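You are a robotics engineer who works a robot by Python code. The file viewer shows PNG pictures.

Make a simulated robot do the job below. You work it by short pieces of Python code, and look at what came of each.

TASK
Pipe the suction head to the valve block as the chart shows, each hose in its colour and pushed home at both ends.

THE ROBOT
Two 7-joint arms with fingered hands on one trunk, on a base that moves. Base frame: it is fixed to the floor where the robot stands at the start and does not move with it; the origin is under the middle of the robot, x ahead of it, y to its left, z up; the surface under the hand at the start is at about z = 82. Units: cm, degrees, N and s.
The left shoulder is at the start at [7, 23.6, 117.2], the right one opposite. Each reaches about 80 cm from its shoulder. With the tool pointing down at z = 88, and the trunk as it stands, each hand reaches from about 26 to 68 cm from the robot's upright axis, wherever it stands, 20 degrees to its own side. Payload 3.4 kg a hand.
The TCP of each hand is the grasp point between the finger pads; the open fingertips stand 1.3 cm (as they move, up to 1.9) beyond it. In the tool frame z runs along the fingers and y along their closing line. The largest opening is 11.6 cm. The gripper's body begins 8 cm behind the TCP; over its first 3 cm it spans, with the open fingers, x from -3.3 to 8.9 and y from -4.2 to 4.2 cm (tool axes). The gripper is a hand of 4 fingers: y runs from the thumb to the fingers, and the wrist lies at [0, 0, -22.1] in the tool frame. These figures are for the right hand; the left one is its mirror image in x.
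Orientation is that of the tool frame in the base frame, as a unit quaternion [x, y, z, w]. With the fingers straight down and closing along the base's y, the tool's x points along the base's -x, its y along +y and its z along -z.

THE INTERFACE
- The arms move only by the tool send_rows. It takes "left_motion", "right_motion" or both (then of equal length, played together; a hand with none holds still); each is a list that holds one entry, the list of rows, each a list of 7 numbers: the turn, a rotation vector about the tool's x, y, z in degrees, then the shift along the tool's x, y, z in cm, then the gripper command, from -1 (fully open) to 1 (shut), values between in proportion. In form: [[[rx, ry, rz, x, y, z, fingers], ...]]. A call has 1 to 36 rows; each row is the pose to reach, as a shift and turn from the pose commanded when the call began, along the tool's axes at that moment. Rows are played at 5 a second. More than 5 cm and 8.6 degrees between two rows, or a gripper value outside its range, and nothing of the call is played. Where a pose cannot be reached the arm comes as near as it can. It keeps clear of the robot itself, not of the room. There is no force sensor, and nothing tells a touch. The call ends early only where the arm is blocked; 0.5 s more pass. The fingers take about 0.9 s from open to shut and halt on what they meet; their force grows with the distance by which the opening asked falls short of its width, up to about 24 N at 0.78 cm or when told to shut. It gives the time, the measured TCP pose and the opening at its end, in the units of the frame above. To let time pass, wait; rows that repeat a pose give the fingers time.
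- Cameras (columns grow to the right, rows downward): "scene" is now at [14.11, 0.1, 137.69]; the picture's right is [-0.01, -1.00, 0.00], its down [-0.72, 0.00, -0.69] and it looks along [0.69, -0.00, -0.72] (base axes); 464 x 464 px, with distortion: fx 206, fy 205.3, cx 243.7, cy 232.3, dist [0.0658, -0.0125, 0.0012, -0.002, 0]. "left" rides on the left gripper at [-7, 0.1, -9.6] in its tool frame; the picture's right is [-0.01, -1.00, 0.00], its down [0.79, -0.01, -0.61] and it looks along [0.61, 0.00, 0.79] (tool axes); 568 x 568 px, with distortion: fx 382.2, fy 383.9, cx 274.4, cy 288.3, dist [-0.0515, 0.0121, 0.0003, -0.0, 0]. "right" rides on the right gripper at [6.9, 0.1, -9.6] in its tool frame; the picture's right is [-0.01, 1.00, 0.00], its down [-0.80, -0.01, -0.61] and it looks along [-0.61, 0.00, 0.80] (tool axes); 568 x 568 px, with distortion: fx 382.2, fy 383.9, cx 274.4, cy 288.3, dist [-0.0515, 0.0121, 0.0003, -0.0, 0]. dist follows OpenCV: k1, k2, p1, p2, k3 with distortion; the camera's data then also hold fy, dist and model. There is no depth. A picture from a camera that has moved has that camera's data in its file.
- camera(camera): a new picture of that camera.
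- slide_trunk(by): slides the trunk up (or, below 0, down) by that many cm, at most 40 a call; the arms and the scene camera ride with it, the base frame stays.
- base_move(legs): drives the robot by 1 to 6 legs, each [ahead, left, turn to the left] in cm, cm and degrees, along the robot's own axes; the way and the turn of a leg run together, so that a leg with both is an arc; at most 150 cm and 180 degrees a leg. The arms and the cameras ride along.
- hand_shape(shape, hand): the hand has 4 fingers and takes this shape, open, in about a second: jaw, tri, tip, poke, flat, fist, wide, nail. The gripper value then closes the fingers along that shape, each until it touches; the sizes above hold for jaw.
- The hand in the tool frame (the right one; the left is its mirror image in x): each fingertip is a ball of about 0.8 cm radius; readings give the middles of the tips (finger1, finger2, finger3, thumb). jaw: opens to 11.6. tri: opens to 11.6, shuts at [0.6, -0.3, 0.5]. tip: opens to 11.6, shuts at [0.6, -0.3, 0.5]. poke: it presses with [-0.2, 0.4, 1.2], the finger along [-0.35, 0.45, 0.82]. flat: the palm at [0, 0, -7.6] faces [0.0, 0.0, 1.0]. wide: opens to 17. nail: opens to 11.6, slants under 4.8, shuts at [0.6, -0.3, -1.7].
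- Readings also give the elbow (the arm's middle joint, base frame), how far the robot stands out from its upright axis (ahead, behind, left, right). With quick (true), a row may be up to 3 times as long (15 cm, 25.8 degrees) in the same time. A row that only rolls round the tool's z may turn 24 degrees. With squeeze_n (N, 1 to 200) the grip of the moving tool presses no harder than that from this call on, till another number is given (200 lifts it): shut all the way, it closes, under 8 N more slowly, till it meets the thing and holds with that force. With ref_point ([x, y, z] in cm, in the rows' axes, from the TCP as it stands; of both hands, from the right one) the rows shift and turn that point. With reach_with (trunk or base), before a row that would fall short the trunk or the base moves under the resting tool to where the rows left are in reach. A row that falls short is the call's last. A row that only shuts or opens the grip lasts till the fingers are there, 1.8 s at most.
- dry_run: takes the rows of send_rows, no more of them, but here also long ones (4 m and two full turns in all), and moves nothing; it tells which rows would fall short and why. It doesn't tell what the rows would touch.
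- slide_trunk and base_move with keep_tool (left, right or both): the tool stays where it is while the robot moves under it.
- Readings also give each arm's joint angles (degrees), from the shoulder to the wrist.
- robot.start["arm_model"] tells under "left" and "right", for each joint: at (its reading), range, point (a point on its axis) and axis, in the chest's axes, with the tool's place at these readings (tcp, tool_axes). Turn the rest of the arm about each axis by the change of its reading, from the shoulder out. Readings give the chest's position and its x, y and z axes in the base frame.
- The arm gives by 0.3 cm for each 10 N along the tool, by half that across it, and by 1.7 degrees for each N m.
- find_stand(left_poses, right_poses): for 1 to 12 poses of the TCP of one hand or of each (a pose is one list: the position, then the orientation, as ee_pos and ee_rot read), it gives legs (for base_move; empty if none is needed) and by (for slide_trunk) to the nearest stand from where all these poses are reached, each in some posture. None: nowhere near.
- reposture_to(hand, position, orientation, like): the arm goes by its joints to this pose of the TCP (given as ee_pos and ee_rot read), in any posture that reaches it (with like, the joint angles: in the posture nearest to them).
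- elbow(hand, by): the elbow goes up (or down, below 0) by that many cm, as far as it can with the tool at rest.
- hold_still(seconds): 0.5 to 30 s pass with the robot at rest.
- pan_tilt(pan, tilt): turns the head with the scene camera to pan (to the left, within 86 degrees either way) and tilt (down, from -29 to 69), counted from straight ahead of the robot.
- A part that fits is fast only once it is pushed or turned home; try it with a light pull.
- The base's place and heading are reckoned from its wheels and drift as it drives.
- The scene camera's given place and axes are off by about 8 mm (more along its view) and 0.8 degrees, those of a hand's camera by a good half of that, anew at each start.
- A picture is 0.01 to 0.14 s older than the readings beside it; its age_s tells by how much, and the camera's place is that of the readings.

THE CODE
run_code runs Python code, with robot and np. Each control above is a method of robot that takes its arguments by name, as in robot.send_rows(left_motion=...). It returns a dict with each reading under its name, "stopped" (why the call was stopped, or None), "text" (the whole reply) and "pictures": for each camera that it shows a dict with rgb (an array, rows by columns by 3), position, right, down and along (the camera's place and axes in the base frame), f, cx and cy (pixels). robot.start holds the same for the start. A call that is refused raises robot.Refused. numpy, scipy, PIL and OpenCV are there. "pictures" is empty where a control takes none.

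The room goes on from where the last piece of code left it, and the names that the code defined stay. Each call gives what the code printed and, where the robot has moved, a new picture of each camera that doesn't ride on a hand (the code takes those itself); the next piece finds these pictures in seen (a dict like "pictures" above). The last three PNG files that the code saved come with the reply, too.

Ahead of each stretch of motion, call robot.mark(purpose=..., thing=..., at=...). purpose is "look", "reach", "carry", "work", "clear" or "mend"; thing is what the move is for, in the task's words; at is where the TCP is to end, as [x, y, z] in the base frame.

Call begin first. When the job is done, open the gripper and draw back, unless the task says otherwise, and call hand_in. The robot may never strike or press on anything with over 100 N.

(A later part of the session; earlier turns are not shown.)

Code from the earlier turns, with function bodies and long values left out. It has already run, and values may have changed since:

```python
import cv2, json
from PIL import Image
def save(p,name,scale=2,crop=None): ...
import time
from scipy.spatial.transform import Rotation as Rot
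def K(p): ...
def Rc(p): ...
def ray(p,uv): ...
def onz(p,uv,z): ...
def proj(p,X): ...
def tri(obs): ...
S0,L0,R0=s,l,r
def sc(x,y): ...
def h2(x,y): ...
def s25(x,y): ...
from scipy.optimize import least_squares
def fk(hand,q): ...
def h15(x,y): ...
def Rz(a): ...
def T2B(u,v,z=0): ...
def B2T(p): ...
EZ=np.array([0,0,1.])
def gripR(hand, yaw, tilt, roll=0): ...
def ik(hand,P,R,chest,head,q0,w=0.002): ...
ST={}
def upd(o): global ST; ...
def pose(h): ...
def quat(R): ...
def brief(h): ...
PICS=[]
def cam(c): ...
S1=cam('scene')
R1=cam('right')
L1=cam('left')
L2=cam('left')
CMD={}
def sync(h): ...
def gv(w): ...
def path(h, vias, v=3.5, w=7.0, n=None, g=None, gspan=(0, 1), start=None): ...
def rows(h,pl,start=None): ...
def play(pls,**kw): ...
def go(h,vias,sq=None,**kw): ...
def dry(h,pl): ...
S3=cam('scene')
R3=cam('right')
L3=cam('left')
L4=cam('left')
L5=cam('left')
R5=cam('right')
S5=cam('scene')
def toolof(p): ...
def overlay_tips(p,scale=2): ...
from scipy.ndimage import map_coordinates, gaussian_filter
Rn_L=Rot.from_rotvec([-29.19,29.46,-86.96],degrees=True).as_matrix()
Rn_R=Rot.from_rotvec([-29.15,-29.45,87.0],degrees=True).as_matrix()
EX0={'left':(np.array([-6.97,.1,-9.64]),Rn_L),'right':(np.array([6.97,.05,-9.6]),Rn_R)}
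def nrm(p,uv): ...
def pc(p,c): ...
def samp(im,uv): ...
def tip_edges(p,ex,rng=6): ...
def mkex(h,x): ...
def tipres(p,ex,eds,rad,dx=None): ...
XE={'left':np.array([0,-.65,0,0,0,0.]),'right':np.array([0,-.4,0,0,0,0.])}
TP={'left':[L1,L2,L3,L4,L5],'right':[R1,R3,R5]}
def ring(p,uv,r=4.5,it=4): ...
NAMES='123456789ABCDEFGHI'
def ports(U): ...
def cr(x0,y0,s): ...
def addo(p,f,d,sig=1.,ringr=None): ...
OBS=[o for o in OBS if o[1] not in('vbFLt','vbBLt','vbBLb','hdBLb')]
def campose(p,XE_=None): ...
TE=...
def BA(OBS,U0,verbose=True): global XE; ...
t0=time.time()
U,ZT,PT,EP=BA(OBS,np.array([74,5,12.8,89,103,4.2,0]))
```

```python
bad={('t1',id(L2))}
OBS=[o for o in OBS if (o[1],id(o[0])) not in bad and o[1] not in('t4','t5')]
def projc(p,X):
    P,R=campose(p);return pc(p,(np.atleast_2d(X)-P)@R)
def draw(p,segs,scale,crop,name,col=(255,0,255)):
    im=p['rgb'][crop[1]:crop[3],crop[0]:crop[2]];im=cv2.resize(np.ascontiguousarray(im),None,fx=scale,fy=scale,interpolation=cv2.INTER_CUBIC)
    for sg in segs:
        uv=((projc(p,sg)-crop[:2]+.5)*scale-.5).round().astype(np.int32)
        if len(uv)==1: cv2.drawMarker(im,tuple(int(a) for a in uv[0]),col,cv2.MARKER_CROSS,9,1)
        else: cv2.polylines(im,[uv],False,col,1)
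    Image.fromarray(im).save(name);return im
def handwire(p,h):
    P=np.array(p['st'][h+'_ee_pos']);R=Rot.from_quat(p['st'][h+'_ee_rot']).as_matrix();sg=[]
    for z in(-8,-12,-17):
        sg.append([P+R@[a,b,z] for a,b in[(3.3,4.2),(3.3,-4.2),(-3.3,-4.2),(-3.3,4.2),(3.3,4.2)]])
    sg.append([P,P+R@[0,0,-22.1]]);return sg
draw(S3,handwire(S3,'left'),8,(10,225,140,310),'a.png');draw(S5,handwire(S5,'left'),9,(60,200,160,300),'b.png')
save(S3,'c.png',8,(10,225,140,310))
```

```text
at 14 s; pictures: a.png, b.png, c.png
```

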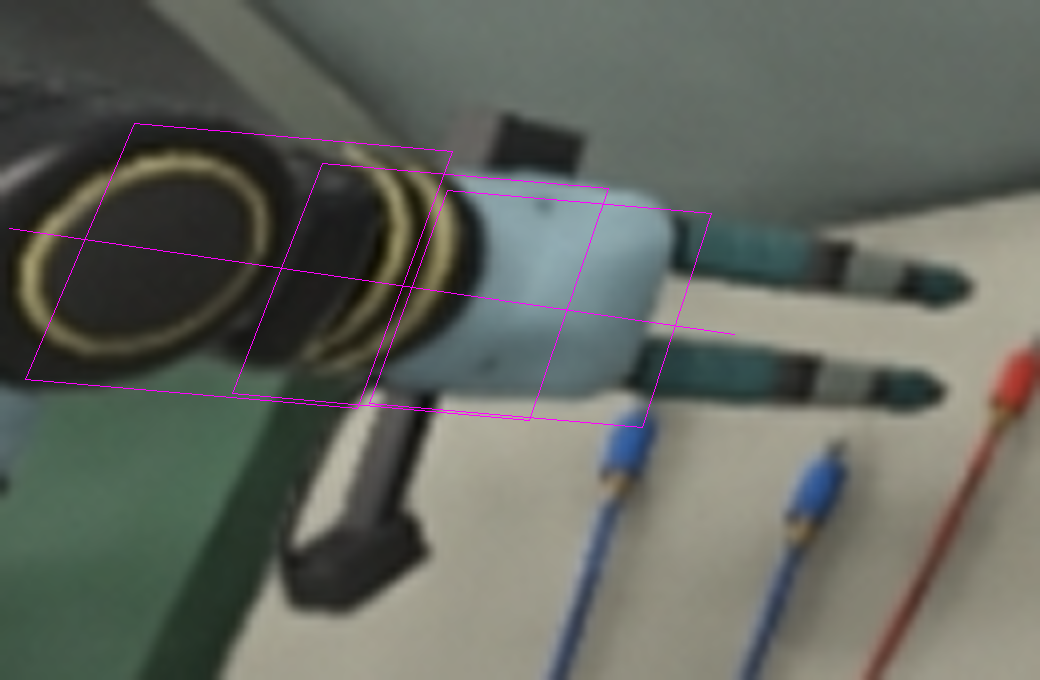

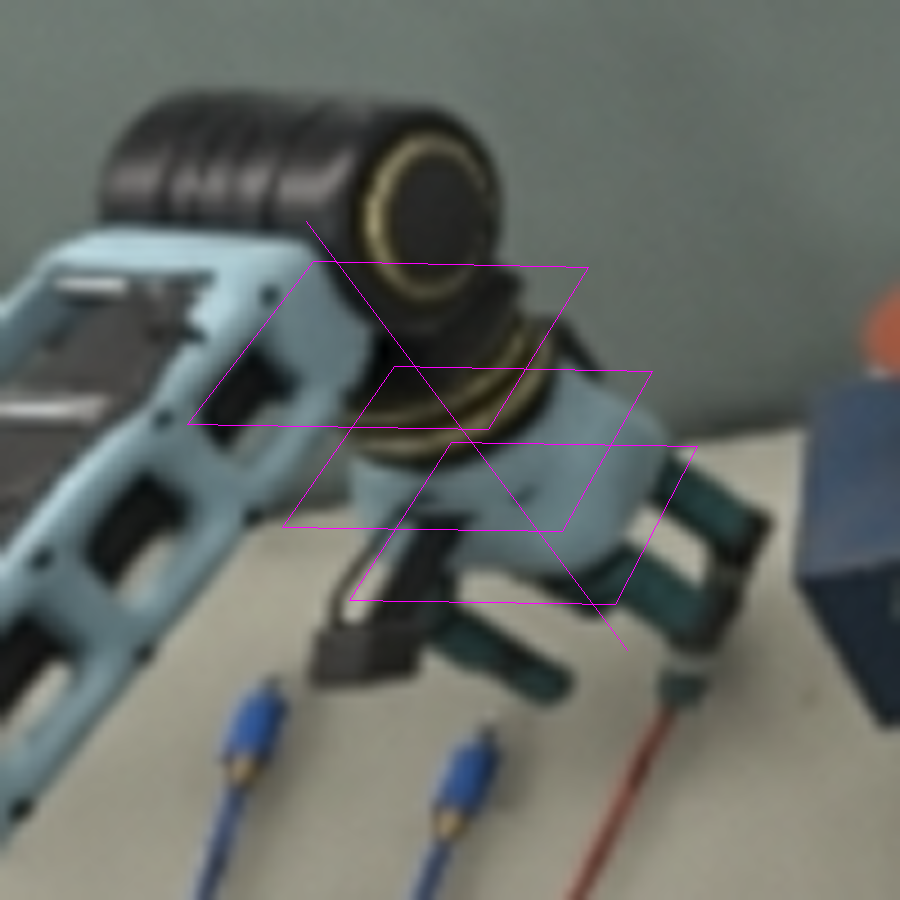

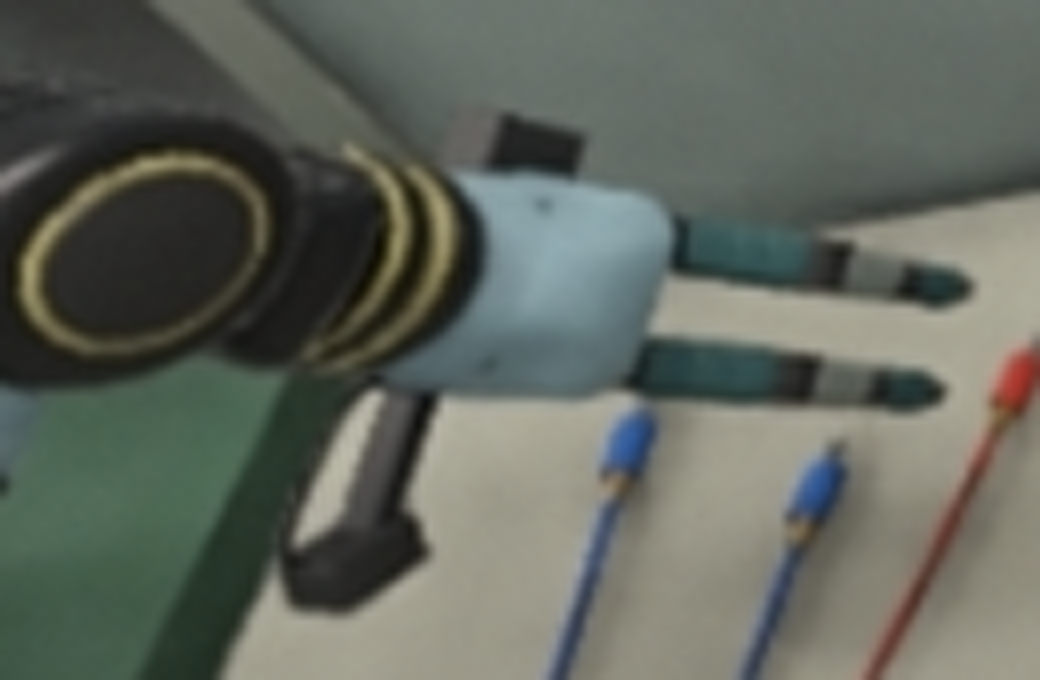

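```python
def rayc(p,uv):
    P,R=campose(p);n=nrm(p,uv)[0];d=R@np.r_[n,1.];return P,d/np.linalg.norm(d)
def onzc(p,uv,z):
    o,d=rayc(p,uv);return o+d*(z-o[2])/d[2]
def intool(p,h,uv,ax,val):
    P=np.array(p['st'][h+'_ee_pos']);R=Rot.from_quat(p['st'][h+'_ee_rot']).as_matrix();o,d=rayc(p,uv);o=R.T@(o-P);d=R.T@d
    return o+d*(val-o[ax])/d[ax]
c8=cr(10,225,8)
print('palm corners',intool(S3,'left',c8(668,205),1,4.2),intool(S3,'left',c8(625,392),1,4.2),intool(S3,'left',c8(668,205),1,-4.2))
for y in(1,1.5,2): print(y,[intool(S3,'left',c8(*a),1,y) for a in[(503,115),(585,135),(487,168),(575,176)]],intool(S3,'left',c8(462,108),1,-y))
print('cam',[intool(S3,'left',c8(*a),1,1.5) for a in[(428,552),(350,610)]],intool(S3,'left',c8(282,560),1,-1.5))
print('flange',[intool(S3,'left',c8(*a),1,0) for a in[(345,148),(300,358),(410,160)]])
c9=cr(60,200,9)
print([intool(S5,'left',c9(*a),1,1.5) for a in[(565,320),(603,372)]])
print('wrist',[intool(S5,'left',c9(*a),2,-22.1) for a in[(430,215),(500,205),(360,215),(102,200)]])
print('knuckles',intool(S5,'left',c9(772,522),0,1.9))
save(L1,'a.png',2);save(S5,'b.png',8,(230,0,350,130))
```

```text
palm corners [ 3.23  4.2  -9.72] [-2.33  4.2  -9.06] [ 4.42 -4.2   0.49]
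1 [array([  5.08,   1.  , -12.57]), array([ 5.14,  1.  , -9.72]), array([  3.51,   1.  , -12.48]), array([ 3.88,  1.  , -9.58])] [  5.31  -1.   -11.78]
1.5 [array([  4.99,   1.5 , -13.1 ]), array([  5.06,   1.5 , -10.28]), array([  3.44,   1.5 , -13.01]), array([  3.81,   1.5 , -10.14])] [  5.39  -1.5  -11.27]
2 [array([  4.9 ,   2.  , -13.63]), array([  4.97,   2.  , -10.84]), array([  3.38,   2.  , -13.54]), array([  3.73,   2.  , -10.71])] [  5.48  -2.   -10.75]
cam [array([ -7.09,   1.5 , -10.64]), array([ -8.53,   1.5 , -12.32])] [ -7.53  -1.5  -11.59]
flange [array([  3.32,   0.  , -15.6 ]), array([ -2.21,   0.  , -14.69]), array([  3.39,   0.  , -13.75])]
[array([  4.31,   1.5 , -13.37]), array([  4.48,   1.5 , -10.53])]
wrist [array([  0.37,   3.21, -22.1 ]), array([  0.84,   4.92, -22.1 ]), array([  0.3 ,   1.32, -22.1 ]), array([  0.67,  -5.91, -22.1 ])]
knuckles [ 1.9   6.44 -5.5 ]
at 14 s; pictures: a.png, b.png
```

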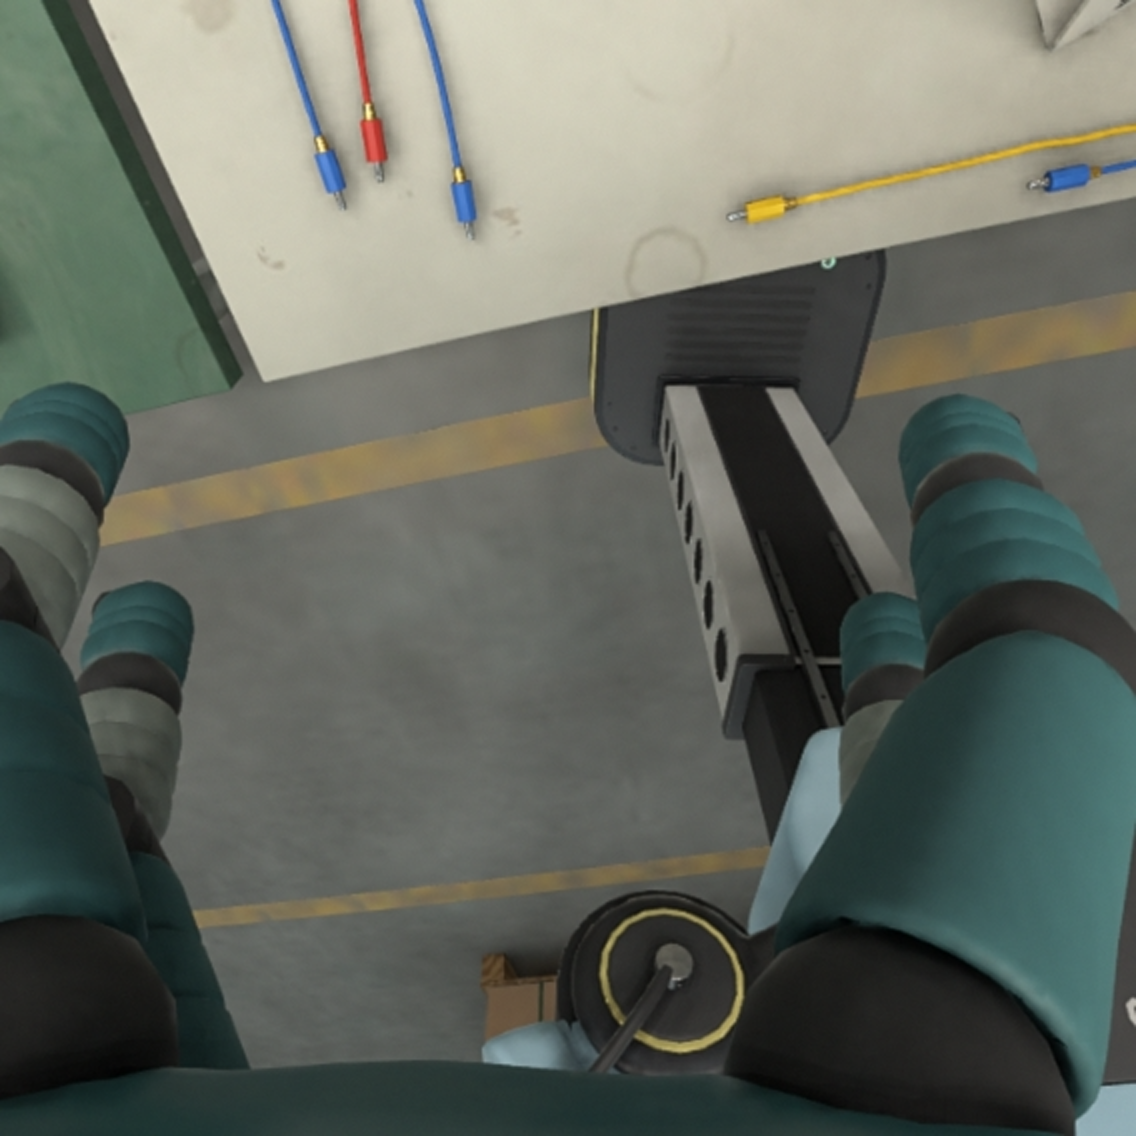

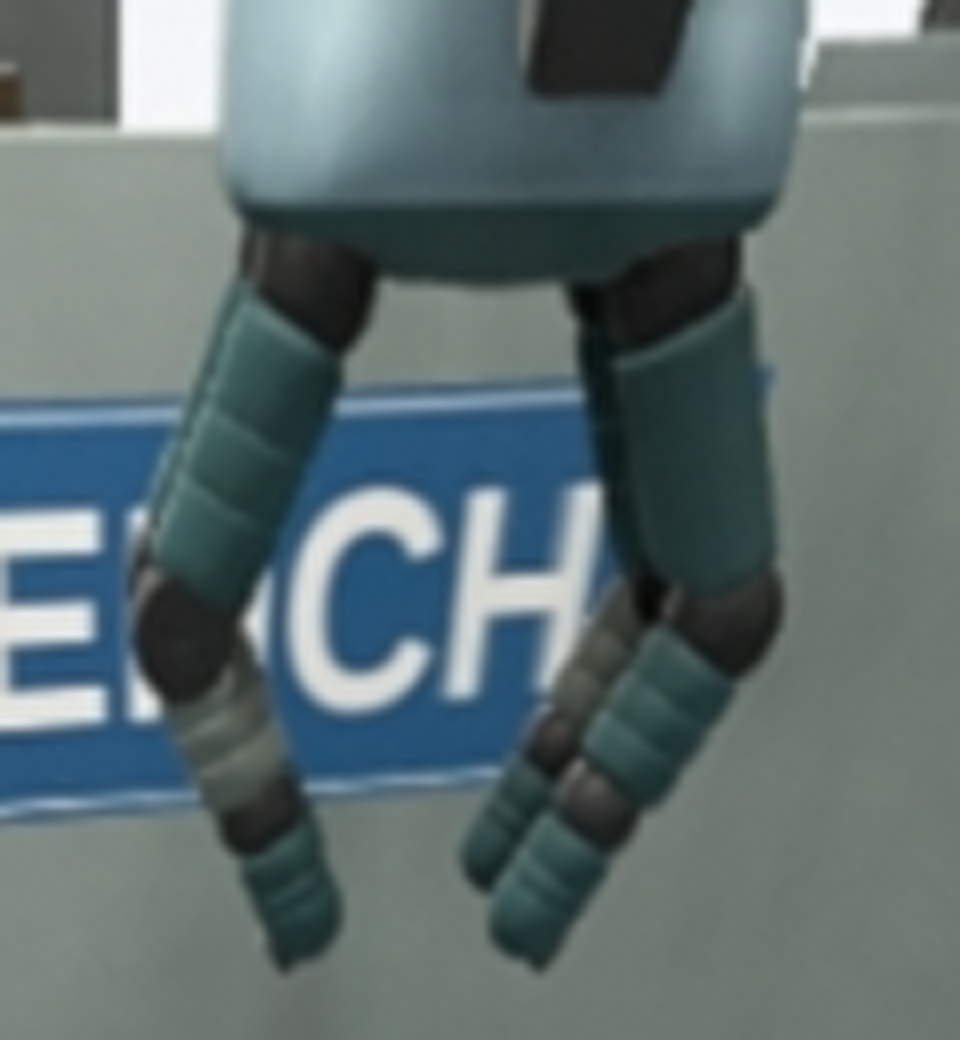

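```python
from scipy.spatial import ConvexHull
DIM=dict(Lb=3.0,a=.7,Ls=1.5,rs=.28,Lf=1.2,r0=.47,r1=.36)
def plugR(x): return Rot.from_euler('ZYX',[x[3],-x[4],x[5]],degrees=True).as_matrix()   # x: body centre, yaw, pitch up, roll
def plug_parts(D):
    an=np.radians(22.5+45*np.arange(8));rr=D['a']/np.cos(np.radians(22.5));h=D['Lb']/2
    body=np.array([[s*h,rr*np.cos(a),rr*np.sin(a)] for s in(1,-1) for a in an])
    a2=np.linspace(0,2*np.pi,24,endpoint=False)
    st=[[h,D['rs']*np.cos(a),D['rs']*np.sin(a)] for a in a2]
    for b in np.radians([0,20,40,60,80]): st+=[[h+D['Ls']-D['rs']+D['rs']*np.sin(b),D['rs']*np.cos(b)*np.cos(a),D['rs']*np.cos(b)*np.sin(a)] for a in a2]
    fe=[[-h,D['r0']*np.cos(a),D['r0']*np.sin(a)] for a in a2]+[[-h-D['Lf'],D['r1']*np.cos(a),D['r1']*np.sin(a)] for a in a2]
    return [body,np.array(st),np.array(fe)]
def inpoly(poly,pt,m=0): return cv2.pointPolygonTest(poly.astype(np.float32).reshape(-1,1,2),(float(pt[0]),float(pt[1])),True)>-m
def finger_mask(p,ex):
    # image discs of the finger ends (tool frame chain), with their depth
    out=[]
    for X in p['st'][p['cam']+'_fingertips']:
        X=np.array(X)
        for k in np.arange(0,5.1,.5):
            c=(X+k*np.array([0,np.sign(X[1])*.55,-.83])-ex[0])@ex[1]
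            if c[2]>1: out.append((pc(p,c)[0],(.8+.04*k)*p['f']/c[2]))
    return out
def plug_edges(p,CP,x,D,rng,masks=(),parts_use=(0,1,2)):
    P,R=CP;im=p['rgb'].astype(float);parts=plug_parts(D);Rp=plugR(x)
    uvs=[pc(p,((x[:3]+v@Rp.T)-P)@R) for v in parts];hl=[ConvexHull(u).vertices for u in uvs];polys=[u[h] for u,h in zip(uvs,hl)]
    behind=(Rp.T@(P-x[:3]))[0]
    out=[]
    for k in parts_use:
        u,h=uvs[k],hl[k];acc=0;cen=polys[k].mean(0)
        for i,j in zip(h,np.roll(h,-1)):
            e=u[j]-u[i];Ln=np.linalg.norm(e)
            if Ln<1e-6: continue
            nv=np.array([e[1],-e[0]])/Ln
            if nv@(u[i]-cen)<0: nv=-nv
            while acc<Ln:
                f=acc/Ln;acc+=1.5;m=u[i]+f*e
                if k==0 and min(f,1-f)*Ln<1: continue
                if not(6<m[0]<im.shape[1]-6 and 6<m[1]<im.shape[0]-6): continue
                v=parts[k][i]*(1-f)+parts[k][j]*f
                if k==0:
                    if inpoly(polys[2],m,2) and behind<-D['Lb']/2: continue
                    if inpoly(polys[1],m,2) and behind>D['Lb']/2: continue
                elif k==1 and inpoly(polys[0],m,2): continue
                elif k==2:
                    if inpoly(polys[0],m,2) and behind>-D['Lb']/2-1: continue
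                if any(np.linalg.norm(m-c)<r+2 for c,r in masks): continue
                ss=np.arange(-rng-1.5,rng+1.51,.25);pr=samp(im,m+ss[:,None]*nv)
                dc=np.linalg.norm(pr[12:]-pr[:-12],axis=1)*np.exp(-(ss[6:-6]/(1.6*rng))**2)
                if k==0:
                    ch=(pr.max(1)-pr.min(1));dc=dc*.4+np.clip(ch[:-12]-ch[12:],0,None)*np.exp(-(ss[6:-6]/(1.6*rng))**2)
                b=np.argmax(dc);ci,co=pr[b],pr[b+12];con=np.linalg.norm(ci-co)
                if con<18: continue
                tt=np.clip((pr[b:b+13]-co)@(ci-co)/con**2,0,1);s_=ss[b]+np.trapezoid(tt,dx=.25)
                out.append((k,i,j,f,nv,m+s_*nv,min(1,con/50)))
            acc-=Ln
    return out
def plug_res(p,CP,x,D,ed):
    if not ed: return np.zeros(0)
    parts=plug_parts(D);Rp=plugR(x)
    uvs=[pc(p,((x[:3]+v@Rp.T)-CP[0])@CP[1]) for v in parts]
    return np.array([((uvs[k][i]*(1-f)+uvs[k][j]*f-m)@nv)*w for k,i,j,f,nv,m,w in ed])
def plug_draw(p,CP,x,D,ed=(),scale=6,half=65):
    parts=plug_parts(D);Rp=plugR(x);uvs=[pc(p,((x[:3]+v@Rp.T)-CP[0])@CP[1]) for v in parts]
    c=uvs[0].mean(0).round().astype(int);o=c-half
    im=cv2.copyMakeBorder(p['rgb'],200,200,200,200,0)[o[1]+200:o[1]+200+2*half,o[0]+200:o[0]+200+2*half]
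    im=cv2.resize(np.ascontiguousarray(im),None,fx=scale,fy=scale,interpolation=cv2.INTER_CUBIC)
    for u in uvs: cv2.polylines(im,[((u[ConvexHull(u).vertices]-o+.5)*scale-.5).round().astype(np.int32)],True,(0,255,0),1)
    for e in ed: cv2.circle(im,tuple(int(a) for a in((e[5]-o+.5)*scale-.5).round()),1,(255,0,255),-1)
    return im
def exof(p): return mkex(p['cam'],XE[p['cam']])
def fit_table_plug(p,x0,z=None,D=None,rngs=(6,4,2.5,2),free_z=.02):
    D=D or DIM;CP=campose(p);x=np.array(x0,float);mk=finger_mask(p,exof(p)) if p['cam']!='scene' else ()
    z=x[2] if z is None else z
    for rng in rngs:
        ed=plug_edges(p,CP,x,D,rng,mk)
        o=least_squares(lambda y:np.r_[plug_res(p,CP,y,D,ed)/.5,(y[2]-z)/free_z,y[4]/.3,y[5]/3],x,loss='soft_l1');x=o.x
    return x,ed,np.median(np.abs(o.fun))*.5
def init2(p,uv_tip,uv_fer,z):
    a=onzc(p,uv_tip,z);b=onzc(p,uv_fer,z);d=(a-b)/np.linalg.norm(a-b)
    return np.r_[(a+b)/2-d*.15,np.degrees(np.arctan2(d[1],d[0])),0,0]
VW=[(L5,'r',h2(547,600),h2(556,415)),(L5,'b',h2(866,393),h2(903,120)),(L4,'r',h15(372,266),h15(352,163)),(L3,'r',h2(504,302),h2(486,180)),(L3,'c',h2(1016,192),h2(1053,25)),(L3,'y',h2(326,331),h2(213,365))]
FX=[];ims=[]
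for p,n,a,b in VW:
    x,ed,e=fit_table_plug(p,init2(p,a,b,82.6));FX.append(x);print(n,B2T(x[:3]),x[3:],len(ed),e);ims.append(plug_draw(p,campose(p),x,DIM,ed,3,80))
Image.fromarray(np.vstack([np.hstack(ims[:3]),np.hstack(ims[3:])])).save('a.png')
```

```text
r [88.11 20.23 82.35] [-3.34 -6.26  0.63] 172 0.2909186170276418
b [85.07 28.58 80.3 ] [1.02 8.17 4.  ] 235 0.48561812800043624
r [88.17 20.19 82.58] [-4.96 -9.09 -6.12] 136 0.24406885680222673
r [88.09 20.3  82.56] [-3.98 -6.66 -4.62] 122 0.3843466134725289
c [88.83 35.87 82.28] [15.28 -5.97 -2.71] 159 0.23349106074544618
y [89.98  9.86 82.59] [112.79  10.44  -0.58] 76 0.2504833510548259
at 14 s; pictures: a.png
```

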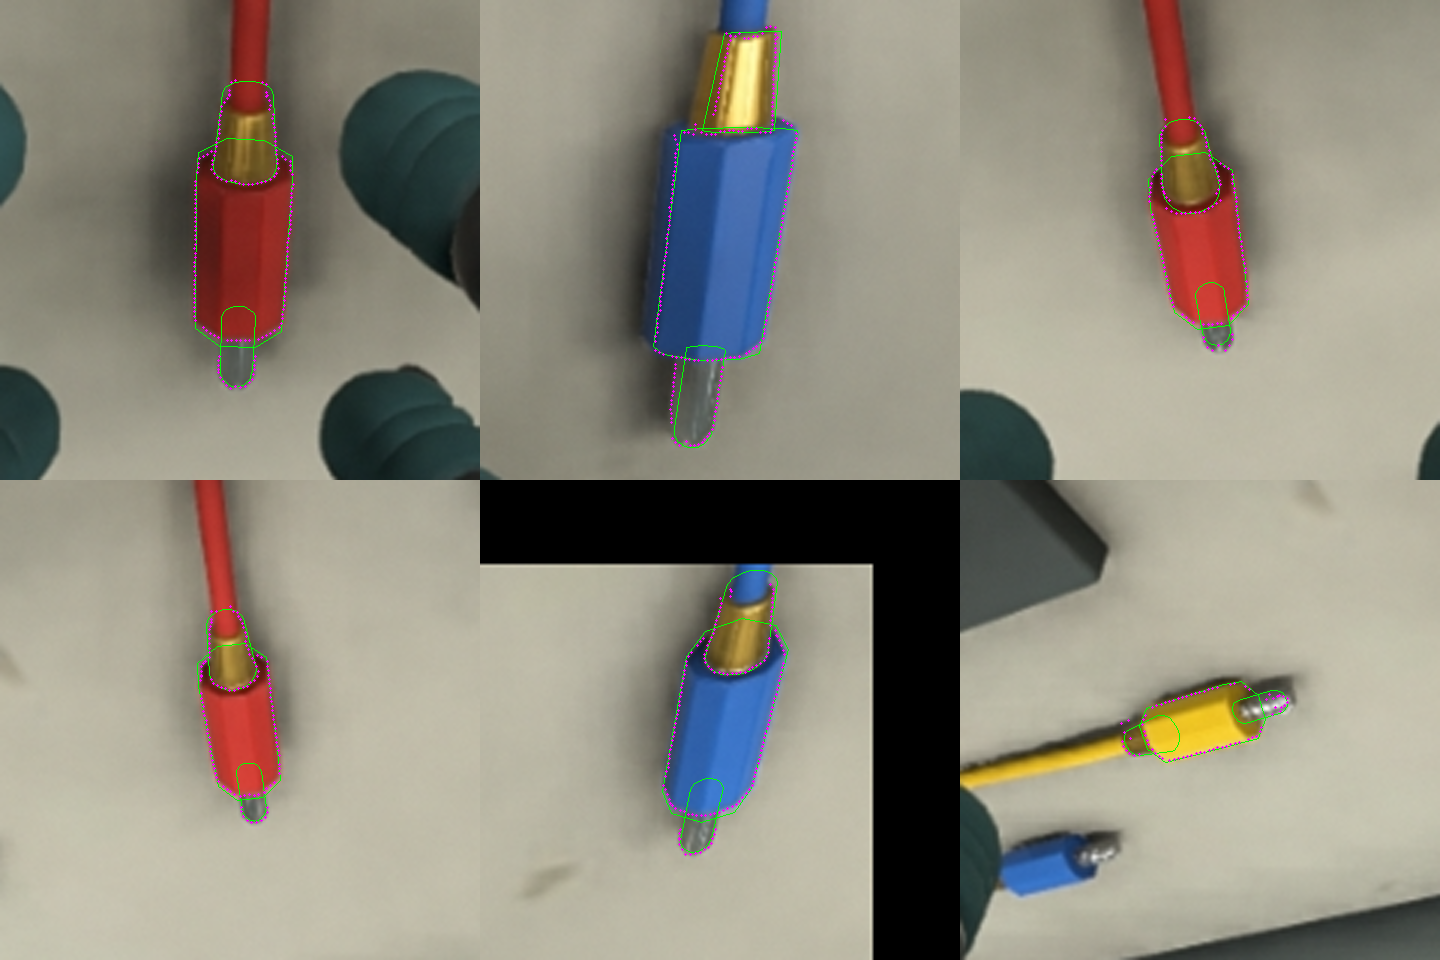

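```python
def rob(r): return np.sign(r)*np.sqrt(2*(np.sqrt(1+r*r)-1))
_pe=plug_edges
def plug_edges(p,CP,x,D,rng,masks=(),parts_use=(0,1,2)):
    ed=_pe(p,CP,x,D,rng,masks,parts_use)
    Rp=plugR(x);a=pc(p,((x[:3]-Rp[:,0]*(D['Lb']/2+D['Lf']))-CP[0])@CP[1])[0];b=pc(p,((x[:3]-Rp[:,0]*(D['Lb']/2+D['Lf']+1))-CP[0])@CP[1])[0]
    dv=(b-a)/np.linalg.norm(b-a)
    return [e for e in ed if not(e[0]==2 and e[4]@dv>.45)]
def fit_table_plug(p,x0,z=None,D=None,rngs=(6,4,2.5,2),free_z=.005):
    D=D or DIM;CP=campose(p);x=np.array(x0,float);mk=finger_mask(p,exof(p)) if p['cam']!='scene' else ()
    z=x[2] if z is None else z
    for rng in rngs:
        ed=plug_edges(p,CP,x,D,rng,mk)
        o=least_squares(lambda y:np.r_[rob(plug_res(p,CP,y,D,ed)/.5),(y[2]-z)/free_z,y[4]/.05,y[5]/1],x);x=o.x
    return x,ed,np.median(np.abs(plug_res(p,CP,x,D,ed)))
DIM=dict(Lb=2.6,a=.72,Ls=1.3,rs=.28,Lf=1.0,r0=.46,r1=.34);keys=list(DIM)
FX=[fit_table_plug(p,init2(p,a,b,82.6))[0] for p,n,a,b in VW]
z=82.6
for it in range(4):
    EDS=[plug_edges(p,campose(p),x,DIM,3 if it<2 else 2,finger_mask(p,exof(p))) for (p,n,a,b),x in zip(VW,FX)]
    CPS=[campose(v[0]) for v in VW]
    def un(y):
        D=dict(zip(keys,y[:7]));return D,[np.r_[y[8+3*i:10+3*i],y[7],y[10+3*i],0,0] for i in range(len(VW))]
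    def f(y):
        D,xs=un(y);r=[rob(plug_res(v[0],CP,x,D,ed)/.5)*.3 for v,CP,x,ed in zip(VW,CPS,xs,EDS)]
        r+=[(xs[0][:2]-xs[2][:2])/.08,(xs[0][:2]-xs[3][:2])/.08];return np.concatenate(r)
    y=np.r_[[DIM[k] for k in keys],z,np.ravel([[x[0],x[1],x[3]] for x in FX])]
    o_=least_squares(f,y);DIM,FX=un(o_.x);z=o_.x[7]
    print({k:round(v,3) for k,v in DIM.items()},z,o_.cost)
ims=[]
for (p,n,a,b),x,ed in zip(VW,FX,EDS):
    print(n,B2T(x[:3]),x[3]);ims.append(plug_draw(p,campose(p),x,DIM,ed,3,80))
Image.fromarray(np.vstack([np.hstack(ims[:3]),np.hstack(ims[3:])])).save('a.png')
```

```text
{'Lb': np.float64(2.533), 'a': np.float64(0.674), 'Ls': np.float64(1.407), 'rs': np.float64(0.286), 'Lf': np.float64(0.972), 'r0': np.float64(0.468), 'r1': np.float64(0.322)} 82.95998562300575 30.835503581674185
{'Lb': np.float64(2.534), 'a': np.float64(0.672), 'Ls': np.float64(1.43), 'rs': np.float64(0.288), 'Lf': np.float64(0.972), 'r0': np.float64(0.473), 'r1': np.float64(0.322)} 82.95901152133804 31.89911330335953
{'Lb': np.float64(2.53), 'a': np.float64(0.672), 'Ls': np.float64(1.429), 'rs': np.float64(0.289), 'Lf': np.float64(0.901), 'r0': np.float64(0.467), 'r1': np.float64(0.343)} 82.95458891564301 19.788289300338572
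{'Lb': np.float64(2.529), 'a': np.float64(0.672), 'Ls': np.float64(1.43), 'rs': np.float64(0.29), 'Lf': np.float64(0.904), 'r0': np.float64(0.465), 'r1': np.float64(0.343)} 82.95212867772993 18.415622732542936
r [87.71 20.34 82.95] -3.4247641771364856
b [84.02 27.6  82.95] 5.15337734201503
r [87.76 20.38 82.95] -3.1470421603719596
r [87.76 20.46 82.95] -2.7517073101352154
c [88.24 35.61 82.95] 13.013894754338263
y [89.64 10.2  82.95] 103.36649564199374
at 14 s; pictures: a.png
```

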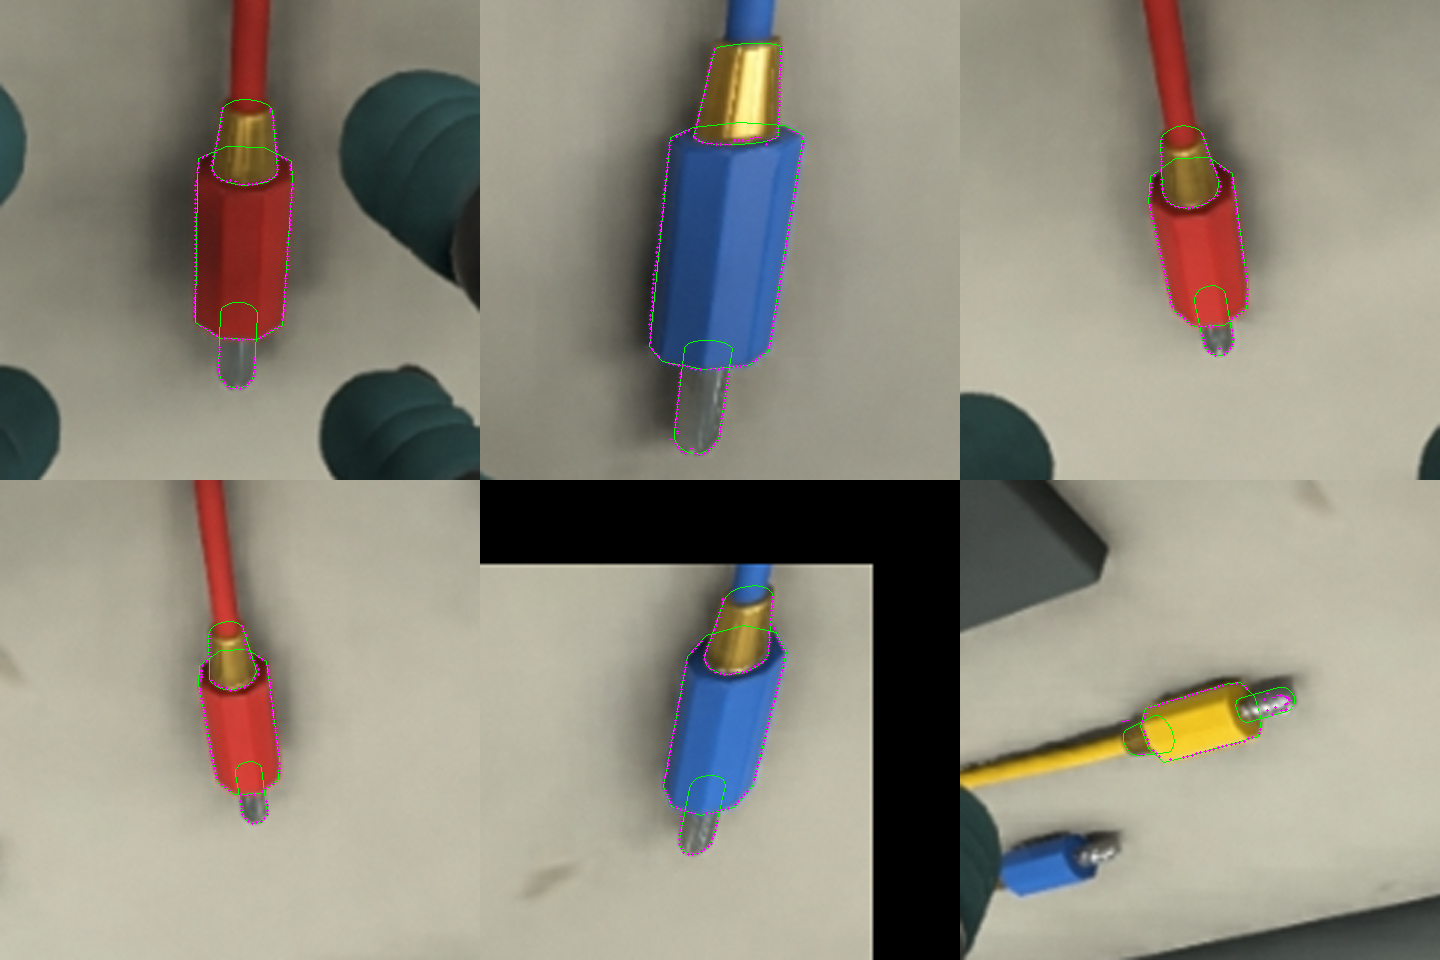

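```python
SX={'left':1,'right':-1}
def Ft(h): return np.array([SX[h]*1.9,0,.5])
def grip_pose(h,x,tilt,zF,back=.75):
    R=gripR(h,x[3],tilt);d=Rz(x[3])[:,0];F=x[:3]-d*back;F[2]=zF
    return F-R@Ft(h),R
print('cmd',CMD['left'][0],'meas',pose('left')[0])
sync('left')
x=FX[0].copy()
P,R=grip_pose('left',x,4,85.0)
go('left',[(P,R)],v=2,g=gv(2.8));brief('left');print(P,pose('left')[0])
L6=cam('left');L6['ep']=1
x6,ed,e=fit_table_plug(L6,x,z=82.95);print(B2T(x6[:3]),x6[3],e)
VW.append((L6,'r',0,0));FX.append(x6)
for it in range(3):
    EDS=[plug_edges(p,campose(p),x,DIM,2,finger_mask(p,exof(p))) for (p,n,a,b),x in zip(VW,FX)]
    CPS=[campose(v[0]) for v in VW]
    def f(y):
        D,xs=un(y);r=[rob(plug_res(v[0],CP,x,D,ed)/.5)*.3 for v,CP,x,ed in zip(VW,CPS,xs,EDS)]
        r+=[(xs[0][:2]-xs[k][:2])/.08 for k in(2,3,6)];return np.concatenate(r)
    y=np.r_[[DIM[k] for k in keys],z,np.ravel([[x[0],x[1],x[3]] for x in FX])]
    o_=least_squares(f,y);DIM,FX=un(o_.x);z=o_.x[7]
    print({k:round(float(v),3) for k,v in DIM.items()},z,o_.cost)
for (p,n,a,b),x in zip(VW,FX): print(n,B2T(x[:3]),x[3])
Image.fromarray(plug_draw(L6,campose(L6),FX[-1],DIM,EDS[-1],4,110)).save('a.png')
```

```text
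cmd [78.69 39.19 87.75] meas [78.72 39.14 87.94]
left T [85.1  20.95 85.18] q [ 34.  38. -30.  65.  46. -83. -88.] w 2.87 elbowT [ 54.  29. 111.] chest [24.77, 1.52, 128.15] base [24.25, 1.52, -0.1] t 15.0
[78.16 39.81 85.37] [78.16 39.65 85.18]
[87.62 20.26 82.95] -3.24441199392478 0.1816770781412836
{'Lb': 2.532, 'a': 0.675, 'Ls': 1.436, 'rs': 0.29, 'Lf': 0.901, 'r0': 0.47, 'r1': 0.348} 82.90337118270179 21.354956966579852
{'Lb': 2.531, 'a': 0.675, 'Ls': 1.436, 'rs': 0.29, 'Lf': 0.871, 'r0': 0.47, 'r1': 0.355} 82.90479423381832 21.29984045237857
{'Lb': 2.531, 'a': 0.675, 'Ls': 1.437, 'rs': 0.29, 'Lf': 0.865, 'r0': 0.47, 'r1': 0.354} 82.90000554055393 20.564797165559817
r [87.74 20.33 82.9 ] -3.441708944867565
b [84.04 27.62 82.9 ] 5.167704059770481
r [87.8  20.36 82.9 ] -3.151238050179254
r [87.8  20.44 82.9 ] -2.727469270546603
c [88.28 35.63 82.9 ] 13.017918279806356
y [89.68 10.15 82.9 ] 103.41911781491879
r [87.66 20.24 82.9 ] -3.2411888901906996
at 15 s; pictures: scene, a.png
```

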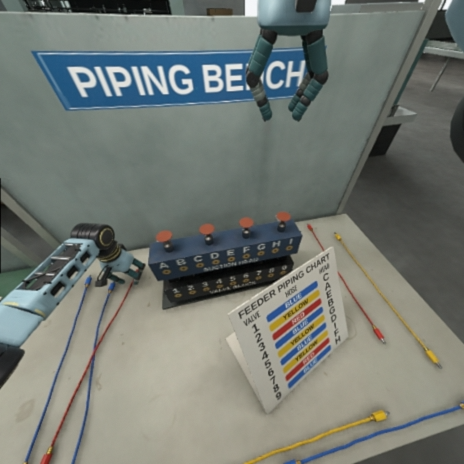

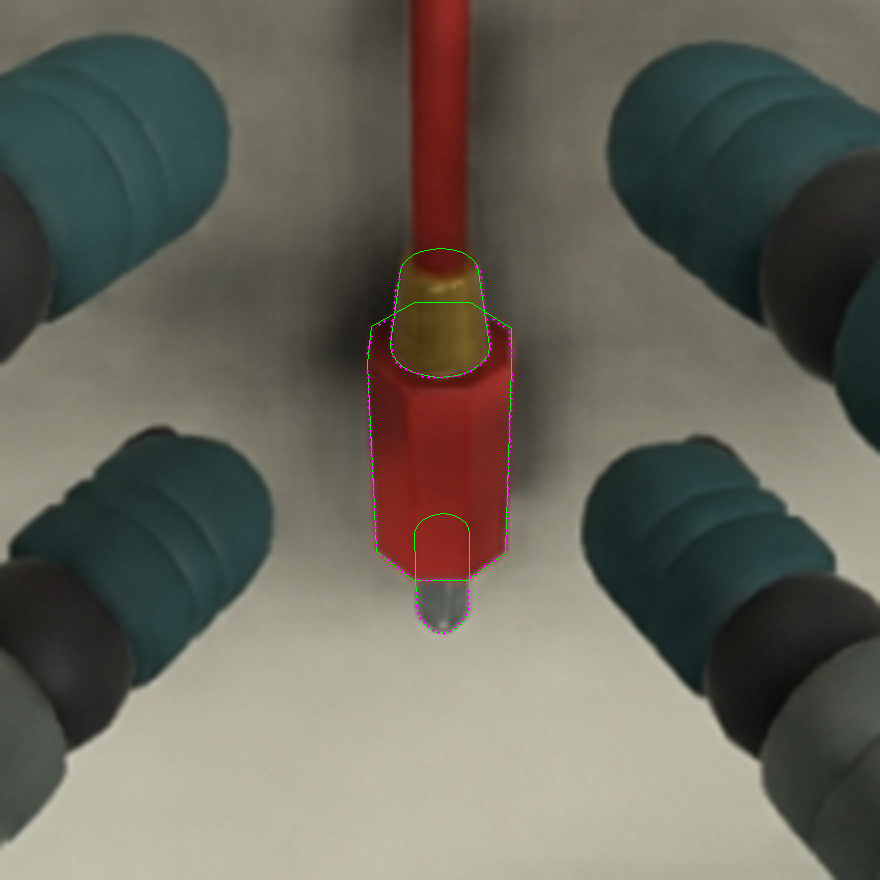

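```python
def readings(p):
    h=p['cam'];P,R=toolof(p);R2=Rc(p)@EX0[h][1].T;Rm=Rot.from_matrix([R,R2]).mean().as_matrix()
    return (P+p['position']-Rm@EX0[h][0])/2,Rm
for p in (L3,L4,L5,L6): print(toolof(p)[0],readings(p)[0])
CMD['left']=(CMD['left'][0]-np.array([0,.06,.12]),CMD['left'][1])
_cam=cam
def cam(c):
    p=_cam(c);p['ep']=EPOCH
    if c!='scene': p['cmd']=CMD[c]
    return p
EPOCH=1
xr=FX[-1].copy();xr[:2]=(FX[-1][:2]+FX[0][:2])/2
P,R=grip_pose('left',xr,4,83.15)
go('left',[(P,R)],v=1.,g=gv(2.5));brief('left');print(P,pose('left')[0],ST['left_fingertips'])
L7=cam('left');print(readings(L7)[0])
x7,ed,e=fit_table_plug(L7,xr,z=82.9);print(B2T(x7[:3]),x7[3],e)
def fit_free(p,x0,CP=None,rngs=(3,2,1.5),prior=None,use=(0,1,2)):
    CP=CP or campose(p);x=np.array(x0,float);mk=finger_mask(p,exof(p))
    prior=prior or (lambda y:np.r_[y[4]/.05,y[5]/1])
    for rng in rngs:
        ed=plug_edges(p,CP,x,DIM,rng,mk,use)
        o=least_squares(lambda y:np.r_[rob(plug_res(p,CP,y,DIM,ed)/.4)*.4,prior(y)],x);x=o.x
    return x,ed,np.median(np.abs(plug_res(p,CP,x,DIM,ed)))
print(fit_free(L7,x7)[0])
def tipfit(p):
    ex=exof(p);out=[]
    for X,pts in tip_edges(p,ex,6):
        o=least_squares(lambda d:np.r_[tipres(p,ex,[(X,pts)],.78,[d])/.02,(X[0]+d[0]-np.sign(X[0])*1.9)/.01],np.zeros(3),loss='soft_l1');out.append(X+o.x)
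    return np.array(out)
print(tipfit(L5),tipfit(L6),tipfit(L7),sep='\n')
Image.fromarray(plug_draw(L7,campose(L7),x7,DIM,ed,4,120)).save('a.png')
```

```text
[74.63 41.79 97.13] [74.57 41.75 97.14]
[77.   41.43 92.79] [76.97 41.48 92.86]
[78.72 39.14 87.94] [78.72 39.08 87.89]
[78.16 39.65 85.18] [78.12 39.65 85.21]
left T [85.09 20.93 83.46] q [ 34.  37. -30.  62.  45. -80. -89.] w 2.62 elbowT [ 54.  28. 111.] chest [24.76, 1.53, 128.16] base [24.25, 1.52, -0.1] t 16.2
[78.16 39.75 83.52] [78.15 39.63 83.46] [[-1.91, 2.01, 0.49], [1.93, 2.03, 0.44], [1.91, -2.02, 0.38], [-1.87, -1.96, 0.41]]
[78.11 39.65 83.48]
[87.51 20.26 82.9 ] -3.3427072630693537 0.18636803091879298
[80.75 39.52 82.82 -3.37 -0.01 -0.08]
[[-1.9   2.33  0.37]
 [ 1.9   2.31  0.54]
 [ 1.9  -2.31  0.54]
 [-1.9  -2.27  0.38]]
[[-1.9   2.18  0.36]
 [ 1.9   2.16  0.53]
 [ 1.9  -2.13  0.52]
 [-1.9  -2.11  0.37]]
[[-1.9   2.01  0.36]
 [ 1.9   1.99  0.55]
 [ 1.9  -1.95  0.51]
 [-1.9  -1.98  0.45]]
at 16 s; pictures: scene, a.png
```

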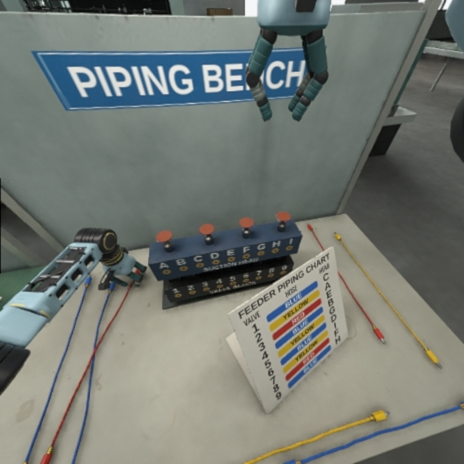

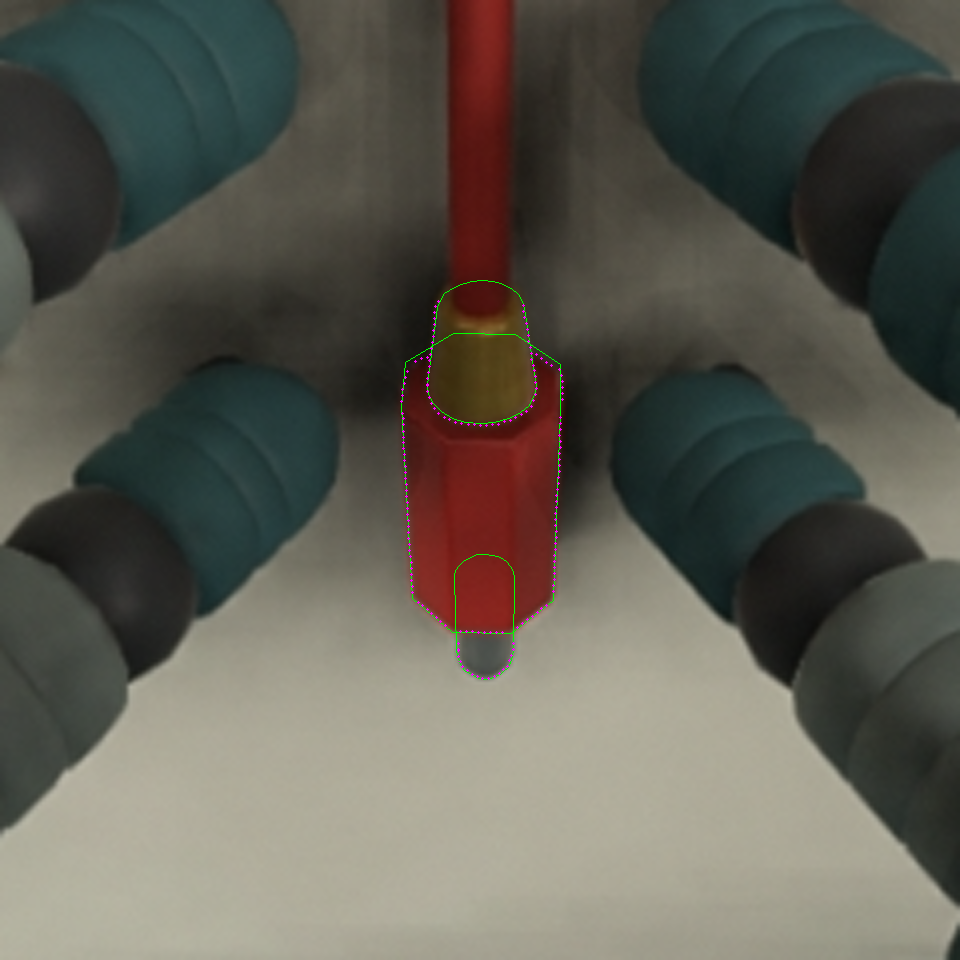

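```python
def campose(p,XE_=None):
    XE_=XE_ or XE;c=p['cam']
    if c=='scene':
        R=Rc(p);U_,_,V_=np.linalg.svd(R);R=U_@V_;x=XE_[c];return p['position']+R@x[:3],R@Rot.from_rotvec(x[3:],degrees=True).as_matrix()
    if 'tool' not in p:
        P,R=readings(p)
        if p.get('cmd') is not None and np.linalg.norm(p['cmd'][0]-P)<.3:
            P=.6*P+.4*p['cmd'][0]
        p['tool']=(P,R)
    P,R=p['tool'];t,Rm=mkex(c,XE_[c]);return P+R@t,R@Rm
VW.append((L7,'r',0,0));FX.append(x7)
for it in range(3):
    EDS=[plug_edges(p,campose(p),x,DIM,2,finger_mask(p,exof(p))) for (p,n,a,b),x in zip(VW,FX)]
    CPS=[campose(v[0]) for v in VW]
    def f(y):
        D,xs=un(y);r=[rob(plug_res(v[0],CP,x,D,ed)/.5)*.15 for v,CP,x,ed in zip(VW,CPS,xs,EDS)]
        m=np.mean([xs[k][:2] for k in(0,2,3,6,7)],0)
        r+=[(xs[k][:2]-m)/.05 for k in(0,2,3,6,7)];return np.concatenate(r)
    y=np.r_[[DIM[k] for k in keys],z,np.ravel([[x[0],x[1],x[3]] for x in FX])]
    o_=least_squares(f,y);DIM,FX=un(o_.x);z=o_.x[7]
print({k:round(float(v),3) for k,v in DIM.items()},z,o_.cost)
for (p,n,a,b),x in zip(VW,FX): print(n,B2T(x[:3]),x[3])
xr=fit_table_plug(L7,x7,z=82.65)[0]
P,R=grip_pose('left',xr,4,82.9)
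print(P-CMD['left'][0])
go('left',[(P,R)],n=2);print(P,pose('left')[0],ST['left_fingertips'])
L8=cam('left');print(readings(L8)[0]);print(tipfit(L8))
x8,ed,e=fit_table_plug(L8,xr,z=82.65);print(B2T(xr[:3]),B2T(x8[:3]),x8[3],e)
Image.fromarray(plug_draw(L8,campose(L8),x8,DIM,ed,4,120)).save('a.png')
```

```text
{'Lb': 2.586, 'a': 0.694, 'Ls': 1.48, 'rs': 0.296, 'Lf': 0.869, 'r0': 0.485, 'r1': 0.369} 82.54175215795502 11.204755085210001
r [87.93 20.22 82.54] -3.4221644212276674
b [84.13 27.66 82.54] 5.183793052560335
r [88.03 20.24 82.54] -3.0155333332543797
r [88.   20.26 82.54] -2.686871317184323
c [88.52 35.75 82.54] 13.042698590905873
y [89.95  9.82 82.54] 102.35403852233908
r [87.95 20.14 82.54] -3.2057364987857944
r [87.94 20.18 82.54] -3.325197157283359
[ 0.11 -0.03 -0.25]
[78.28 39.71 83.27] [78.15 39.61 83.43] [[-1.86, 1.91, 0.4], [1.93, 2.03, 0.44], [1.91, -2.02, 0.38], [-1.86, -2.01, 0.4]]
[78.18 39.67 83.49]
[[-1.9   2.01  0.39]
 [ 1.9   2.06  0.51]
 [ 1.9  -1.97  0.53]
 [-1.9  -2.    0.41]]
[87.8  20.22 82.65] [87.81 20.25 82.65] -3.5237054945459856 0.1705423278805281
at 17 s; pictures: scene, a.png
```

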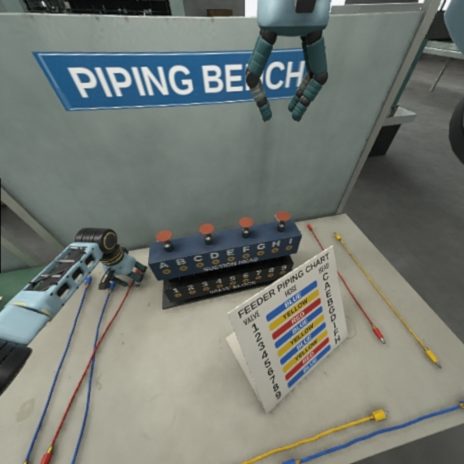

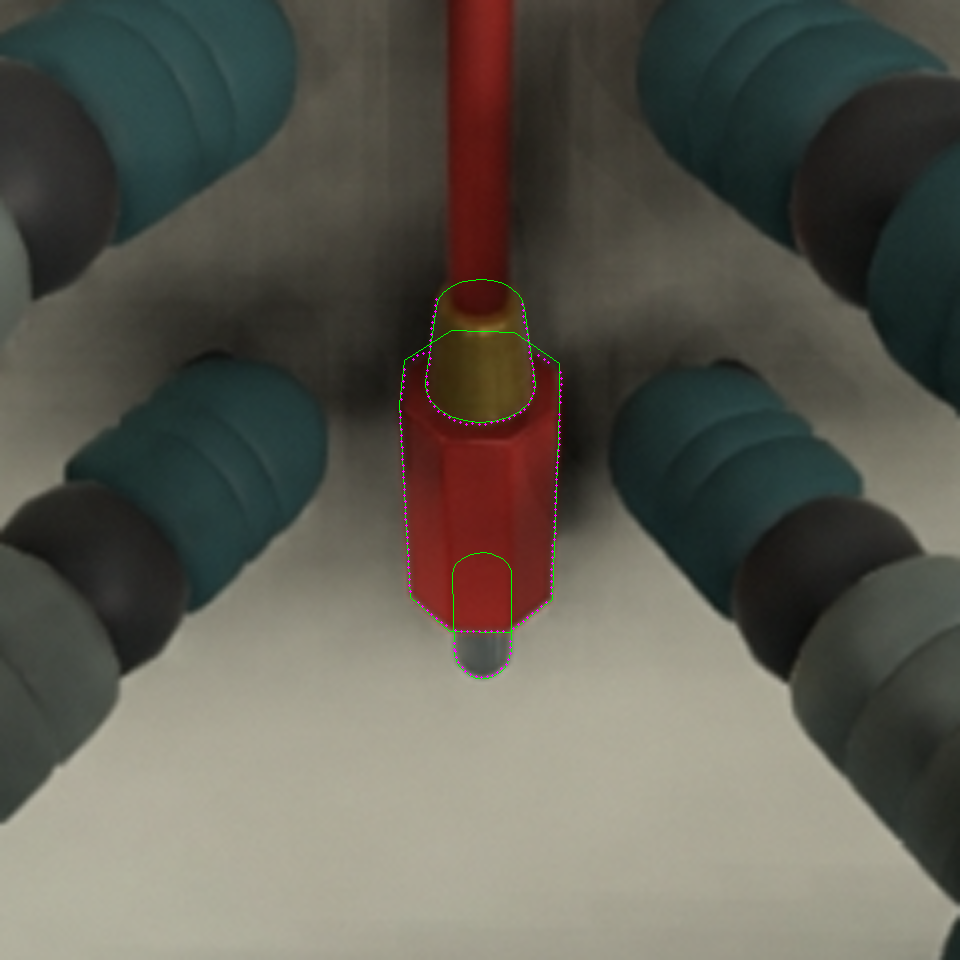

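```python
DIM=dict(Lb=2.6,a=.7,Ls=1.5,rs=.3,Lf=.9,r0=.485,r1=.365)
P,R=CMD['left'];P=P+EZ*.15
play({'left':[(P,R,gv(1.6)),(P,R,gv(1.0)),(P,R,1.),(P,R,1.)]});print(ST['left_gripper_width'],ST['left_fingertips'],pose('left')[0])
L9=cam('left')
robot.mark(purpose='carry',thing='red hose to valve 3',at=(ports(U)['3']-T2B(4,0)).tolist())
dvec=R@np.array([1,0,0])
go('left',[(P+EZ*5-dvec*2,R)],v=2);print(ST['left_gripper_width'],ST['left_fingertips'],pose('left')[0])
L10=cam('left')
def toolcam(p):
    # camera in the 'grip' frame: origin front finger pair, x along the nominal stem, z up (= -tool z)
    h=p['cam'];t,Rm=exof(p);M=np.diag([1,-1,-1.]) if h=='left' else np.diag([-1,1,-1.])
    return M@(t-Ft(h)),M@Rm
def fit_hand(p,x0=None,rngs=(6,4,2.5,1.5)):
    x0=np.array([.8,0,-.4,0,-3,0]) if x0 is None else x0
    return fit_free(p,x0,toolcam(p),rngs,lambda y:np.r_[(y[2]+.4)/.5,(y[4]+3)/10,y[5]/10])
ims=[]
for p in (L8,L9,L10):
    x,ed,e=fit_hand(p);print(x,e);ims.append(plug_draw(p,toolcam(p),x,DIM,ed,3,90))
Image.fromarray(np.hstack(ims)).save('a.png');save(L10,'l.png',1.5)
```

```text
0.53 [[-1.95, 1.4, 0.43], [1.89, 1.4, 0.54], [1.86, -1.54, 0.53], [-1.93, -0.71, 0.37]] [78.22 39.79 83.6 ]
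0.0 [[-1.88, 1.31, 0.53], [1.91, 0.52, 0.18], [1.91, -0.68, 0.3], [-1.9, -0.41, 0.48]] [76.4  39.93 88.32]
[ 0.93  0.05 -0.57 -0.23 -4.18  0.26] 0.09119959970607233
[ 0.86  0.18 -0.67  9.9  -6.14 -1.03] 0.2249696439682286
[-1.16  0.17  1.82  3.38 -1.82 14.2 ] 0.6630172516919329
at 21 s; pictures: scene, a.png, l.png
```

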